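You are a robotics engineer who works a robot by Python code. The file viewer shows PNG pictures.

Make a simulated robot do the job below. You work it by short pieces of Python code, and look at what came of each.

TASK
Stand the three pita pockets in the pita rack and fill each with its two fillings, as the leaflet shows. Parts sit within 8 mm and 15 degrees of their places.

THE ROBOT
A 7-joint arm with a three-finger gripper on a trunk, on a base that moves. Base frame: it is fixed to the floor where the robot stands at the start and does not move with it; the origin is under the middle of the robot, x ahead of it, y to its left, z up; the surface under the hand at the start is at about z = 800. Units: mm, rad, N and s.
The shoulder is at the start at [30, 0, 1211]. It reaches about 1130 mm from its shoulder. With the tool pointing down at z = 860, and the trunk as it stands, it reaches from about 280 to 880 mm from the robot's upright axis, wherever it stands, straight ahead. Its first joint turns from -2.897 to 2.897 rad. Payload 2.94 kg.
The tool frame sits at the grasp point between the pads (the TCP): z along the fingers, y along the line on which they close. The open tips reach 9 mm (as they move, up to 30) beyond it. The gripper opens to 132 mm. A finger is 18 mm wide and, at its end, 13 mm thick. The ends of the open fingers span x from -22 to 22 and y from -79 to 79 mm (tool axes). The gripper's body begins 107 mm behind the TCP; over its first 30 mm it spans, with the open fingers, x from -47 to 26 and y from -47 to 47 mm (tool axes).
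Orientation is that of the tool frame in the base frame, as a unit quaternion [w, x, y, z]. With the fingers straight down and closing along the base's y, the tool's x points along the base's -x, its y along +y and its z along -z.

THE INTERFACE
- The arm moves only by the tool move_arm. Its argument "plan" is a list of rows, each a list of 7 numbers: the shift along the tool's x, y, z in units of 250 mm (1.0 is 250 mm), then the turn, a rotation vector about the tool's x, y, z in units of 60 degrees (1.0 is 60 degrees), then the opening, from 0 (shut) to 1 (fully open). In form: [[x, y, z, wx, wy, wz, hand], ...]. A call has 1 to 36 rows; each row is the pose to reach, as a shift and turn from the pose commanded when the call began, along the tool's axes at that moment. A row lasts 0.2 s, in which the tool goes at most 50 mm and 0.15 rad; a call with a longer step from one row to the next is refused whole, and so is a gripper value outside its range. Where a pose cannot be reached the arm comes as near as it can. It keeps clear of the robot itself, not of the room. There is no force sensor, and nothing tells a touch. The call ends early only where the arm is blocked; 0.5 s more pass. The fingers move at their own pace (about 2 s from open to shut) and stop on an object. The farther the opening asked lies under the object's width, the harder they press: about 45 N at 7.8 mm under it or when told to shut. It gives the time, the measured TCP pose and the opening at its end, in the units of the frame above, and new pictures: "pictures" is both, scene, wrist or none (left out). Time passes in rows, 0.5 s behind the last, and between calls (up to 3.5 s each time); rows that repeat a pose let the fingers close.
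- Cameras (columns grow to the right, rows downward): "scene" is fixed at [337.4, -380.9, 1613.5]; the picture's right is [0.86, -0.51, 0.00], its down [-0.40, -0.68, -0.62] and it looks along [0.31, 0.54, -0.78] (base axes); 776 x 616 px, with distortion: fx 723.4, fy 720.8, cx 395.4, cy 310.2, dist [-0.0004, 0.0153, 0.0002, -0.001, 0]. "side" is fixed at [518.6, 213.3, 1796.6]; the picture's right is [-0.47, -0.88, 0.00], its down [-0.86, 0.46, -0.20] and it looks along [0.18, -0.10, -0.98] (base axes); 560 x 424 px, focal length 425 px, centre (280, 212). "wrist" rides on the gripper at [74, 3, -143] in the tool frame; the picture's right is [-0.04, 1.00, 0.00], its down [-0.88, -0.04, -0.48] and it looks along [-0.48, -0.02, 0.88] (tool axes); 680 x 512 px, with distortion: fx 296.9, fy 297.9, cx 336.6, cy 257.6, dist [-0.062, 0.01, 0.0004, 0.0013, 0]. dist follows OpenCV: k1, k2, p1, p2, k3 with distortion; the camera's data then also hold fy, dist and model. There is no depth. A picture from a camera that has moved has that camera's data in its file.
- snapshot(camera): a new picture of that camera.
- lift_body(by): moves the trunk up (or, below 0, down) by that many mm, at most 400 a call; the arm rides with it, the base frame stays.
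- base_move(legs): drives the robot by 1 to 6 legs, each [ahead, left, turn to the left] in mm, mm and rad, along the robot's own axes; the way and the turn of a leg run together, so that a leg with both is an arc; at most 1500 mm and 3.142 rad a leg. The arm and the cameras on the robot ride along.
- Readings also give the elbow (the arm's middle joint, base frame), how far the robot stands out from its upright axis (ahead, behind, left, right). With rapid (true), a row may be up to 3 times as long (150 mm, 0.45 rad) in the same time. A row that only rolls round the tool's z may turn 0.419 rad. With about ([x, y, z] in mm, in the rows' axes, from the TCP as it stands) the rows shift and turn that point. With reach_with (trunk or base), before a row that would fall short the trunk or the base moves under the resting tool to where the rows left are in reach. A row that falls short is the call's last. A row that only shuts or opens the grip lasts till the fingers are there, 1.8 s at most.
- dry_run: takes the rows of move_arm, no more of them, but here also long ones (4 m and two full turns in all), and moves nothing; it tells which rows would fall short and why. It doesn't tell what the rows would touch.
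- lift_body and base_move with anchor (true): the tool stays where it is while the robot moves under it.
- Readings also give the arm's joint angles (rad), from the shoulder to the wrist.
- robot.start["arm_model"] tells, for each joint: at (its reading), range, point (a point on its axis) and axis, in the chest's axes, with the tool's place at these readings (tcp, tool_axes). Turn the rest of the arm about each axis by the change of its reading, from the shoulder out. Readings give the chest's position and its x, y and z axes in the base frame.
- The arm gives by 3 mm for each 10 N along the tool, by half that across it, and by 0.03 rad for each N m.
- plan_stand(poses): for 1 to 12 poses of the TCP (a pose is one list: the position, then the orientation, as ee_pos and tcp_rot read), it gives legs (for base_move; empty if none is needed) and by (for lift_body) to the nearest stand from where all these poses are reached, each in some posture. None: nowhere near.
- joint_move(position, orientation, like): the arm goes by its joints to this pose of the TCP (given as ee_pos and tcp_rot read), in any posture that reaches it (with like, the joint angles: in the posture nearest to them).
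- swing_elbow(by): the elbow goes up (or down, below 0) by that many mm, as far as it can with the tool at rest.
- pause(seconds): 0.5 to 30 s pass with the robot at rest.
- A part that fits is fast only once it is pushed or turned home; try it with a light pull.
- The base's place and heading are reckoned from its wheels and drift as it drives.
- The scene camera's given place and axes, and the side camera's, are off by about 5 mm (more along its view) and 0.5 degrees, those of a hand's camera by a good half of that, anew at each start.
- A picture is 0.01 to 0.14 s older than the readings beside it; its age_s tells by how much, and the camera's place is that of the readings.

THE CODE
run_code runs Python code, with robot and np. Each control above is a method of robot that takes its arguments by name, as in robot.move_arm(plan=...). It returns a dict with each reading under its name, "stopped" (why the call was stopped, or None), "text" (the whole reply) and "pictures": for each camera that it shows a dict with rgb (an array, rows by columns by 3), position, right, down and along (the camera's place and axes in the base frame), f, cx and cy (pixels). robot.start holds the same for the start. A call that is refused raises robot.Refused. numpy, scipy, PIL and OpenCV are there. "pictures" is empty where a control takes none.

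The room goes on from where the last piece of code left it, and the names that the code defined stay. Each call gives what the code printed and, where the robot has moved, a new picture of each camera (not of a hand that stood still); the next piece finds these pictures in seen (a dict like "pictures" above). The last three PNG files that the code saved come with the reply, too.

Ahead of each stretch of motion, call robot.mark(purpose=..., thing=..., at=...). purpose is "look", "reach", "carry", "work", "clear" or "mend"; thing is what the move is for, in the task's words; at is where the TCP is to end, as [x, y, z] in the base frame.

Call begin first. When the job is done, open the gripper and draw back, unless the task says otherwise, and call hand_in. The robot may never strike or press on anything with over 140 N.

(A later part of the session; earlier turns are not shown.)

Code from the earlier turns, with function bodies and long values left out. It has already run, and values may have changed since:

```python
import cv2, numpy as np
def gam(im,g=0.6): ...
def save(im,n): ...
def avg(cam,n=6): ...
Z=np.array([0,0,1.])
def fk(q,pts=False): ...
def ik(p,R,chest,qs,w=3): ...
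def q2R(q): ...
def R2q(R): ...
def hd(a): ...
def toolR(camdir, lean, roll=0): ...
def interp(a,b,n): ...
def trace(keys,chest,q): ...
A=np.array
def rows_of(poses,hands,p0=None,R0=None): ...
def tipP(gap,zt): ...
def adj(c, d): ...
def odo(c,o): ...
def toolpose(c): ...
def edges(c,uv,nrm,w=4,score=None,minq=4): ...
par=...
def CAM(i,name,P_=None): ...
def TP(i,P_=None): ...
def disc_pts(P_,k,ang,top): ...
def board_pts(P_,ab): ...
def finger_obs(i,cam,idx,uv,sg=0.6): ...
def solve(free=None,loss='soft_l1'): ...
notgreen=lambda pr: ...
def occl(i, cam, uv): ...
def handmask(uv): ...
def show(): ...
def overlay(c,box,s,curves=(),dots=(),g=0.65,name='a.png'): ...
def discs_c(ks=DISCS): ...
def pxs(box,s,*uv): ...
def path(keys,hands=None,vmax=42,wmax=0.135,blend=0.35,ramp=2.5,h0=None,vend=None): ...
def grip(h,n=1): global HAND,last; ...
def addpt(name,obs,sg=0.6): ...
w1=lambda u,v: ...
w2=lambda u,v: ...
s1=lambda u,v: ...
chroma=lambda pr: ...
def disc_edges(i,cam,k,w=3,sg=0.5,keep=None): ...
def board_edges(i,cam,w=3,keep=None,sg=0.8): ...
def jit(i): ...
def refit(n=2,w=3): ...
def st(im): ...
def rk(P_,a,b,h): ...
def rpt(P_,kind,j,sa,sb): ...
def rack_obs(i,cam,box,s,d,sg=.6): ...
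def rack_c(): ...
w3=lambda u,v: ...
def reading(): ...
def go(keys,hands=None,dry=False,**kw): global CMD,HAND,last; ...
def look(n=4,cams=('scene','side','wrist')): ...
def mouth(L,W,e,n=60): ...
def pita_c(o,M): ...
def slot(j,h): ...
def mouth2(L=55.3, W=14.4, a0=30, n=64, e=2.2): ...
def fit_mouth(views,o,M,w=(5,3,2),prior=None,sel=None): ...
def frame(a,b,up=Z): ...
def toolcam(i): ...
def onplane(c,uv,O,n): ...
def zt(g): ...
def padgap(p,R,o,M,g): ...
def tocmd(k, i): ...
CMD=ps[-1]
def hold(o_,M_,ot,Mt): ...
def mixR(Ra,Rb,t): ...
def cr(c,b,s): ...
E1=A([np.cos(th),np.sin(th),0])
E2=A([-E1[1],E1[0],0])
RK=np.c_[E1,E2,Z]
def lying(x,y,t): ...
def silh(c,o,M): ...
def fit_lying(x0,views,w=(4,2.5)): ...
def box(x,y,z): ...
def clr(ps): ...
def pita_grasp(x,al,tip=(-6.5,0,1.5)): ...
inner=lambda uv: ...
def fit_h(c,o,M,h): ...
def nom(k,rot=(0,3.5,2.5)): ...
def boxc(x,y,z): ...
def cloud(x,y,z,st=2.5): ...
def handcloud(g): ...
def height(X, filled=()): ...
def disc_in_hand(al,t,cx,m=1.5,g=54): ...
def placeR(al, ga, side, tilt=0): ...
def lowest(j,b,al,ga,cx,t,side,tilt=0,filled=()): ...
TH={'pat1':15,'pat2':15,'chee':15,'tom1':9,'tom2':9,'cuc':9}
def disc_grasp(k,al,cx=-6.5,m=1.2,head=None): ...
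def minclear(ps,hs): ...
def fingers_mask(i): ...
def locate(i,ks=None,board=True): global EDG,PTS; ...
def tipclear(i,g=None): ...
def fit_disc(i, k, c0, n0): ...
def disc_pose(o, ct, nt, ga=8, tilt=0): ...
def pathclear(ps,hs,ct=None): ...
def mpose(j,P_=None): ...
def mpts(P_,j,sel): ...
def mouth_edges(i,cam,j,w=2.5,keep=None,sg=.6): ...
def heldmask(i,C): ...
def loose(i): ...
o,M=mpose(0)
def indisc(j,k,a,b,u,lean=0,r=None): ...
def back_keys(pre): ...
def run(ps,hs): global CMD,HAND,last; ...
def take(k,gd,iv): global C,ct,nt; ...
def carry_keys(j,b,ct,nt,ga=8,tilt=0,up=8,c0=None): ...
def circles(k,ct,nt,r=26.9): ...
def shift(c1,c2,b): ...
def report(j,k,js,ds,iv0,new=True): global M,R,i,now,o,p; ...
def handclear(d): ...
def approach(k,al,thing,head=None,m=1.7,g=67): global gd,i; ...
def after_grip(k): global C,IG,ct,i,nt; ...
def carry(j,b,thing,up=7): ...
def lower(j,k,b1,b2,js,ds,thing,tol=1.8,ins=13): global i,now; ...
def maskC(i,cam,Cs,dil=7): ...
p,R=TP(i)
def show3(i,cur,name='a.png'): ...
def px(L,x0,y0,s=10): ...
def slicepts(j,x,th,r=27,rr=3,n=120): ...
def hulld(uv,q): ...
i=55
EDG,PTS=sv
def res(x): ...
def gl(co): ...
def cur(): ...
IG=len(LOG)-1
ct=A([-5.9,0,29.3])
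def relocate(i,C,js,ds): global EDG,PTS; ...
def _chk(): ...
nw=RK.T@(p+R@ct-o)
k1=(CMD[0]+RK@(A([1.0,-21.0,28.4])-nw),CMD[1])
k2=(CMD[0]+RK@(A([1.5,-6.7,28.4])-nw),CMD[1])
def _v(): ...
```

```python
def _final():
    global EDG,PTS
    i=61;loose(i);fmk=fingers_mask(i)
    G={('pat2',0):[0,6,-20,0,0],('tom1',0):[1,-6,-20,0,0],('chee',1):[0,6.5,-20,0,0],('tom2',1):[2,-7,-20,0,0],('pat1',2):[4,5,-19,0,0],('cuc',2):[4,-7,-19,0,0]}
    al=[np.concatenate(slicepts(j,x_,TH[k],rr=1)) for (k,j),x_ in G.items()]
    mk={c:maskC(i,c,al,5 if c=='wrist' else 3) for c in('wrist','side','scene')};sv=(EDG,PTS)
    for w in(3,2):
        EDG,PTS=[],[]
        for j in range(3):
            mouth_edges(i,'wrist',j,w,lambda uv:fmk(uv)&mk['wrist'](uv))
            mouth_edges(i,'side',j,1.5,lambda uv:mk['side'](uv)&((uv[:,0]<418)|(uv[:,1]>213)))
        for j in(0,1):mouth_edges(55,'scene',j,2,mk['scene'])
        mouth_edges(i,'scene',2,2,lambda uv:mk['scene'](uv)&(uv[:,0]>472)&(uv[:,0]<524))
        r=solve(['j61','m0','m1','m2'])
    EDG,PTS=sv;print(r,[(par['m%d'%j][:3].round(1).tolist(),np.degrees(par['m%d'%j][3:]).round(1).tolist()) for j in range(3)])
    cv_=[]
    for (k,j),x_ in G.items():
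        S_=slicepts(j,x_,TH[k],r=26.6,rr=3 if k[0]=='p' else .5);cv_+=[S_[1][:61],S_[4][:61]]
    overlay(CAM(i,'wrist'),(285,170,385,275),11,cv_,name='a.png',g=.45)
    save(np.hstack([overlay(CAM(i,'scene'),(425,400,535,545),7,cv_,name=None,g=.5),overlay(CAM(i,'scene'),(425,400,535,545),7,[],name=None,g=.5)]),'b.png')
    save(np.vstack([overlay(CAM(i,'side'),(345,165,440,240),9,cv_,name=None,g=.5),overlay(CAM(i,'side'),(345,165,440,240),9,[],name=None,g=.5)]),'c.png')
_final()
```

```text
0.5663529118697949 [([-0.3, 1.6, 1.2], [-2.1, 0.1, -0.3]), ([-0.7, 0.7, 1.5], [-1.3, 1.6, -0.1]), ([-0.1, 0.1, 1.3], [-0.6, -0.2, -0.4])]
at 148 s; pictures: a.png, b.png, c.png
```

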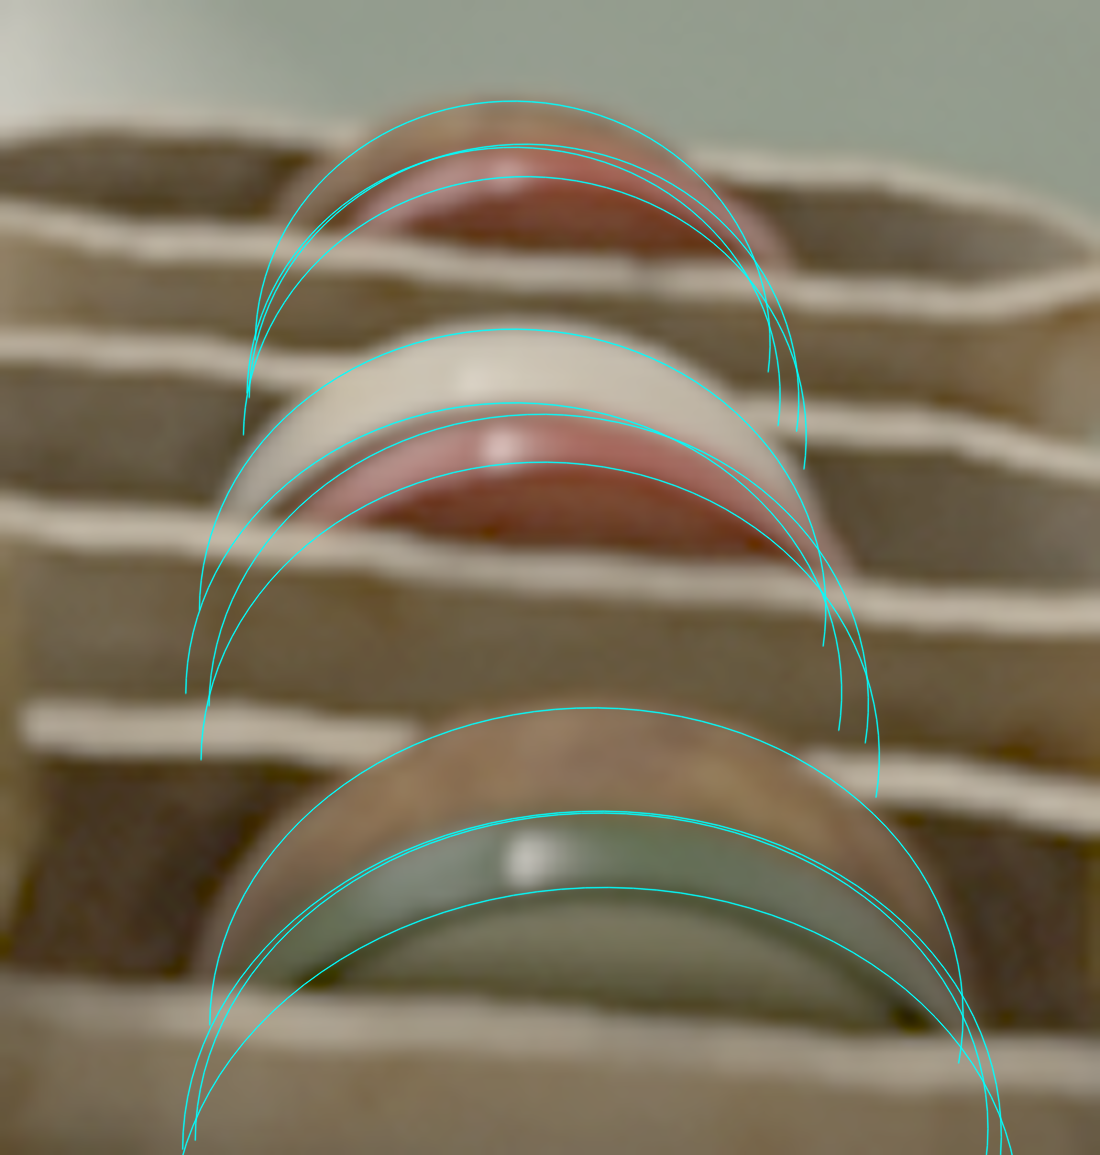

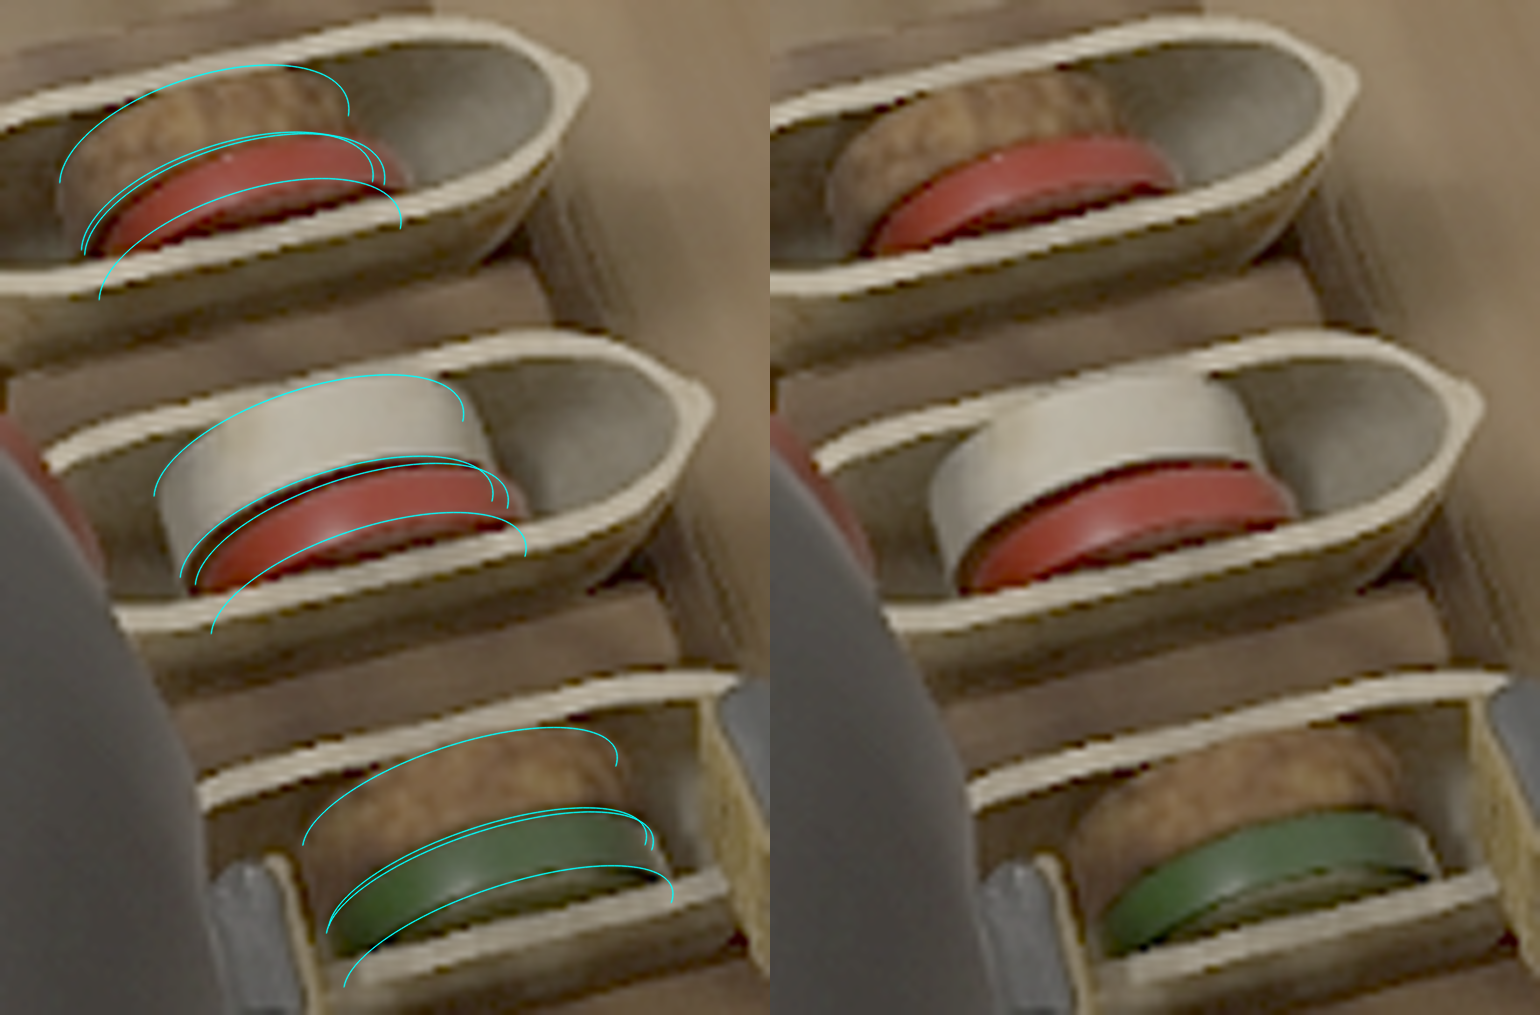

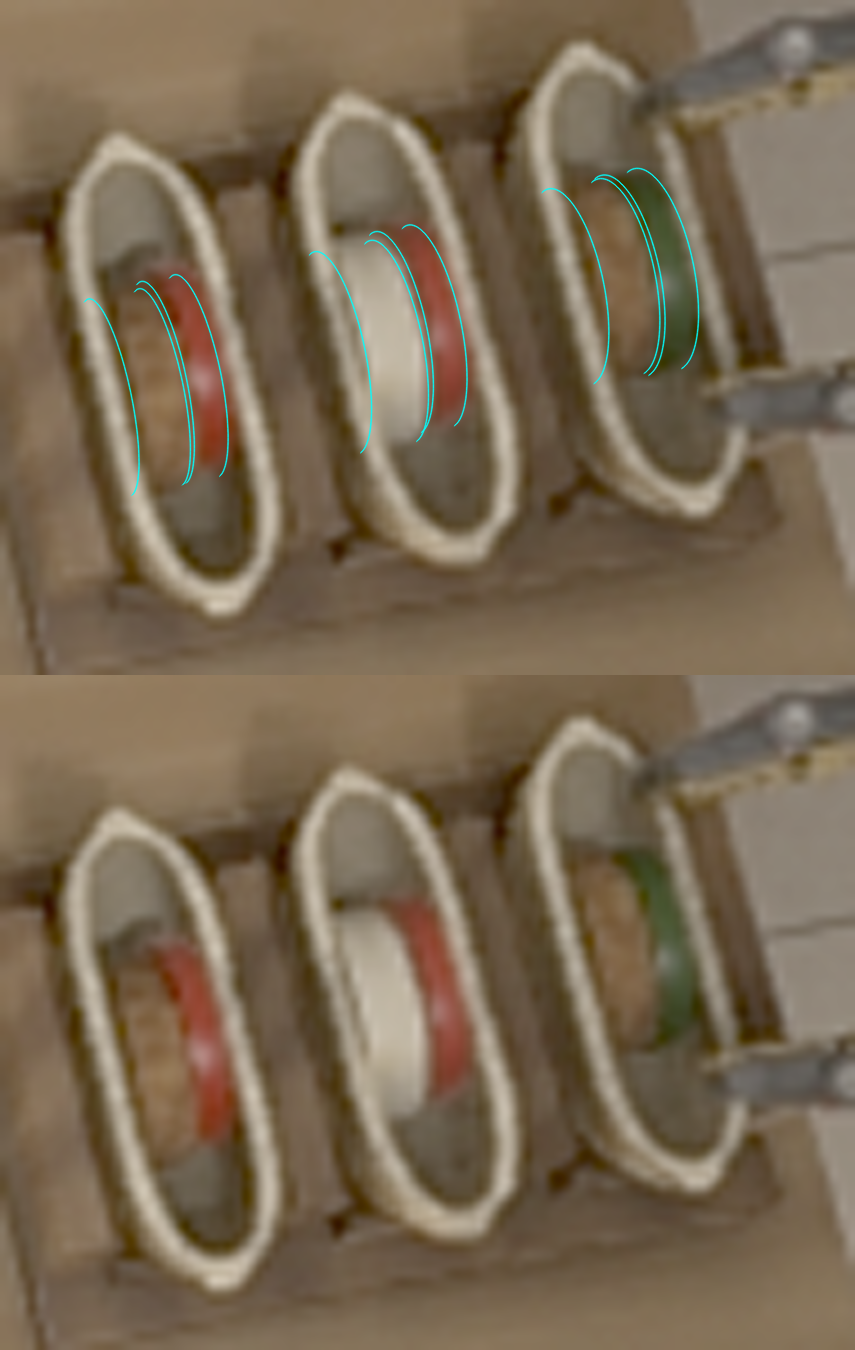

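```python
K=[(CMD[0]+Z*35-E2*5,CMD[1]),(CMD[0]+Z*130-E2*60,CMD[1])]
ps,hs=path(K,[63/132,1.0],vmax=28,ramp=2);hs=[63/132 if h*132<66.5 else h for h in hs]
t=robot.dry_run(plan=rows_of(ps,hs))['text'];print(t,minclear(ps,hs),clr(ps))
if 'every row' in t:
    robot.mark(purpose='clear',thing='cucumber slice',at=K[-1][0].tolist());run(ps,hs);i=look(8)
    save(np.hstack([overlay(CAM(i,'wrist'),(240,250,440,400),4,[],name=None,g=.55),overlay(CAM(i,'side'),(335,160,445,260),6,[],name=None,g=.55)]),'a.png')
```

```text
every row is in reach [9, 26, 56, 85, 134, 155, 171, 176] (np.float64(210.79429084914705), np.float64(50.9622522577979))
8 rows None err [ 3.39 -0.64  0.86] gap 132.1 q [1.161, 0.969, 0.401, 1.103, 0.798, 1.976, 0.316]
view 62 at rest [ 551.98 -261.07 1018.01] off cmd [ 2.47 -0.61  1.97] [-3.    2.49 -0.81]
at 151 s; pictures: scene, wrist, side, a.png
```

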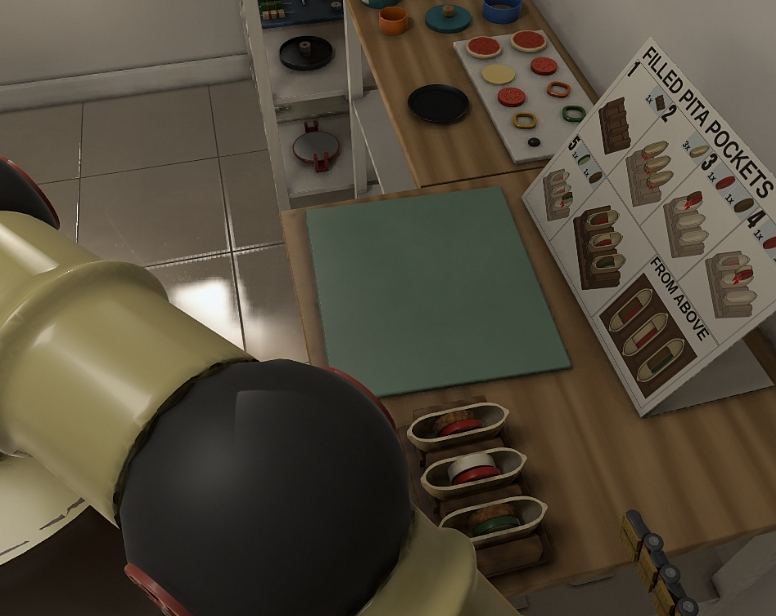

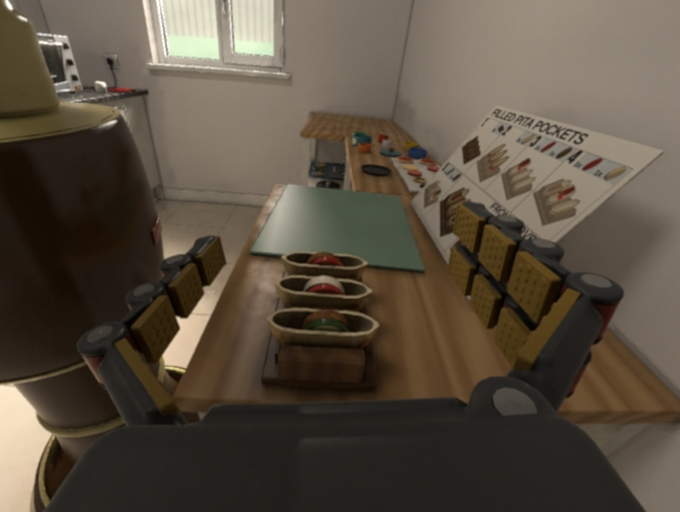

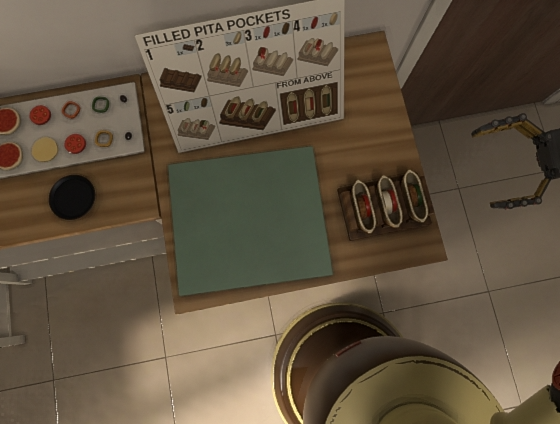

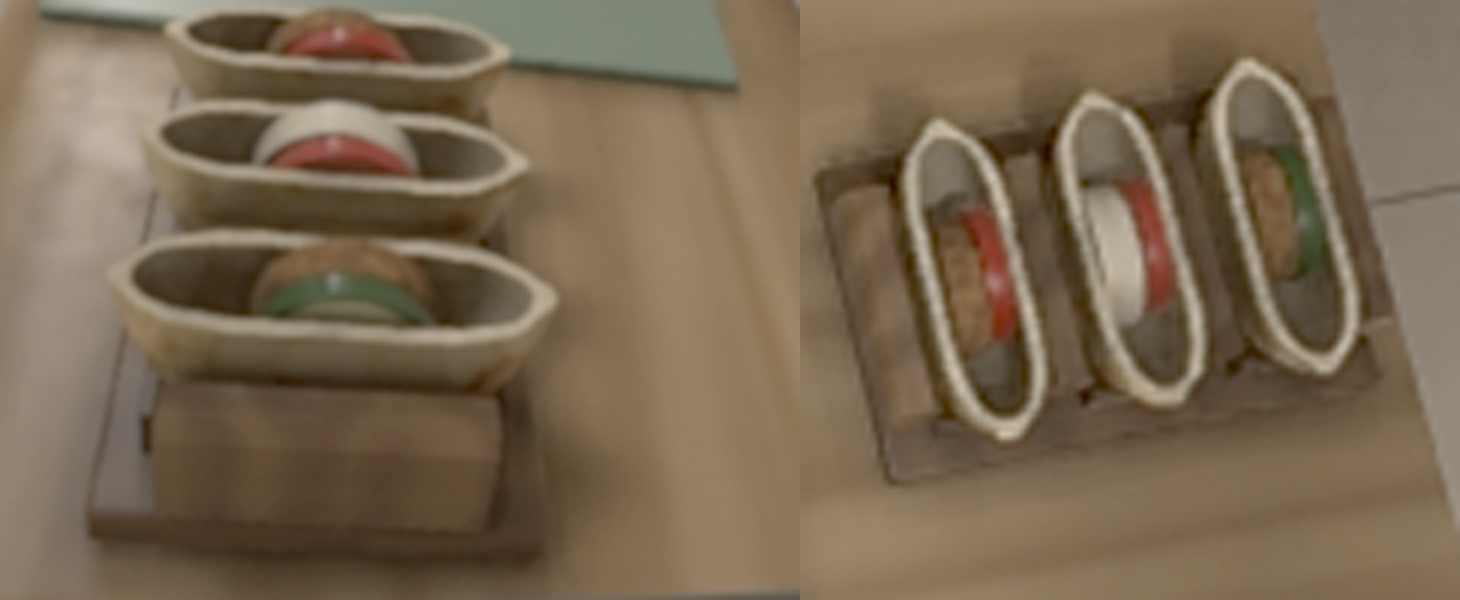

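```python
a_=overlay(CAM(62,'scene'),(590,265,705,405),5,[],name=None,g=.6);b_=overlay(CAM(62,'scene'),(410,400,555,540),5,[],name=None,g=.6)
save(np.hstack([a_,b_]),'a.png')
save(np.hstack([gam(CAM(3,'scene')['rgb'],.8),gam(CAM(62,'scene')['rgb'],.8)]),'b.png')
save(np.hstack([gam(CAM(3,'side')['rgb'],.8),gam(CAM(62,'side')['rgb'],.8)]),'c.png')
```

```text
at 151 s; pictures: a.png, b.png, c.png
```

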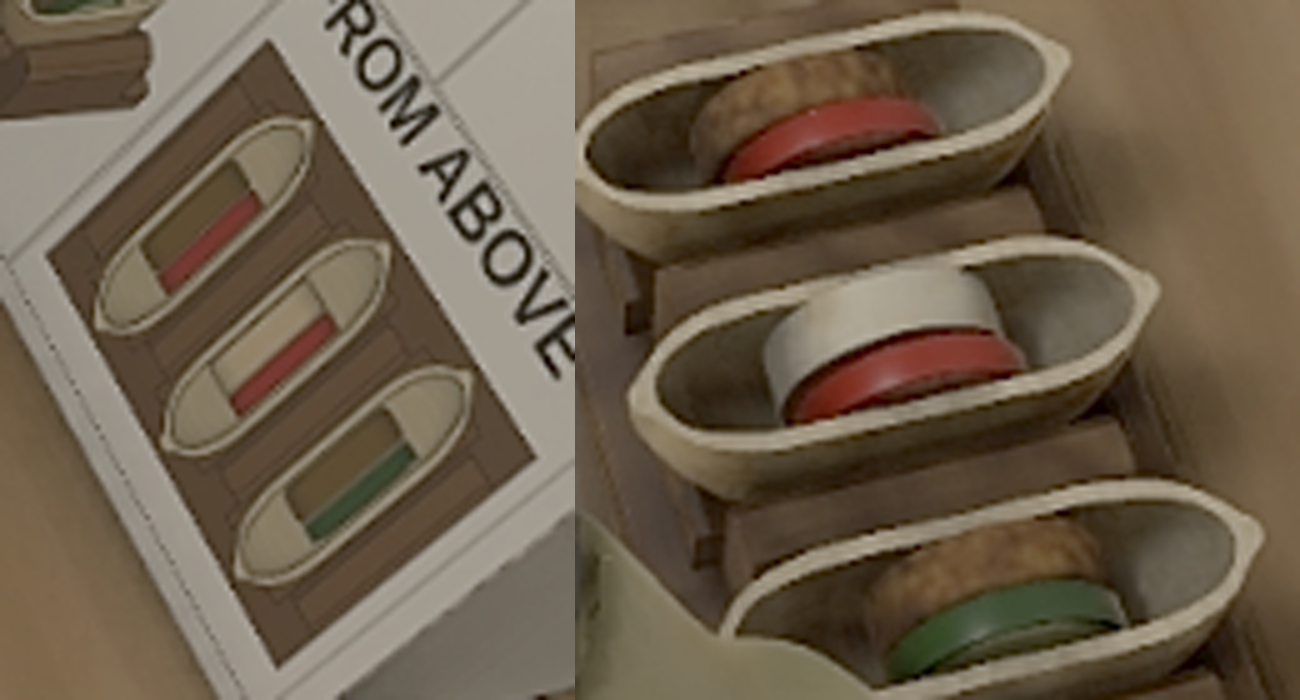

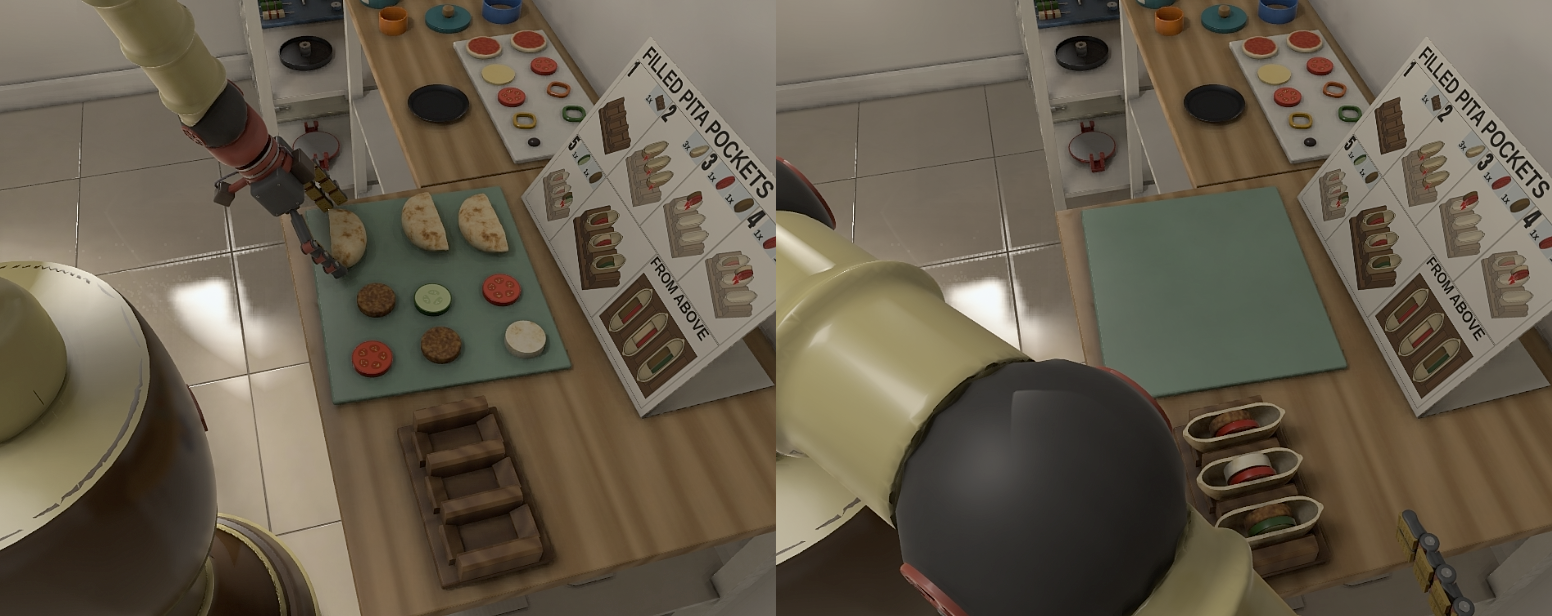

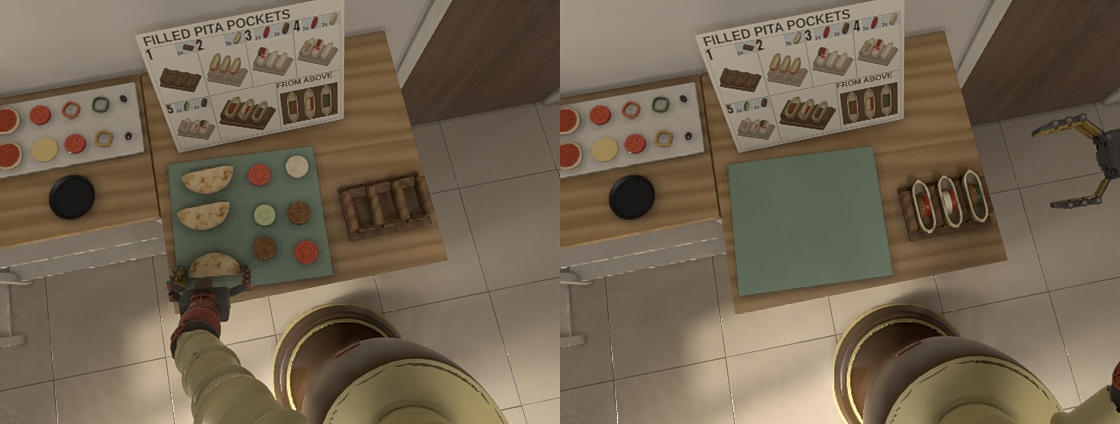

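Request:
hand_in()

```text
Handed in.
```

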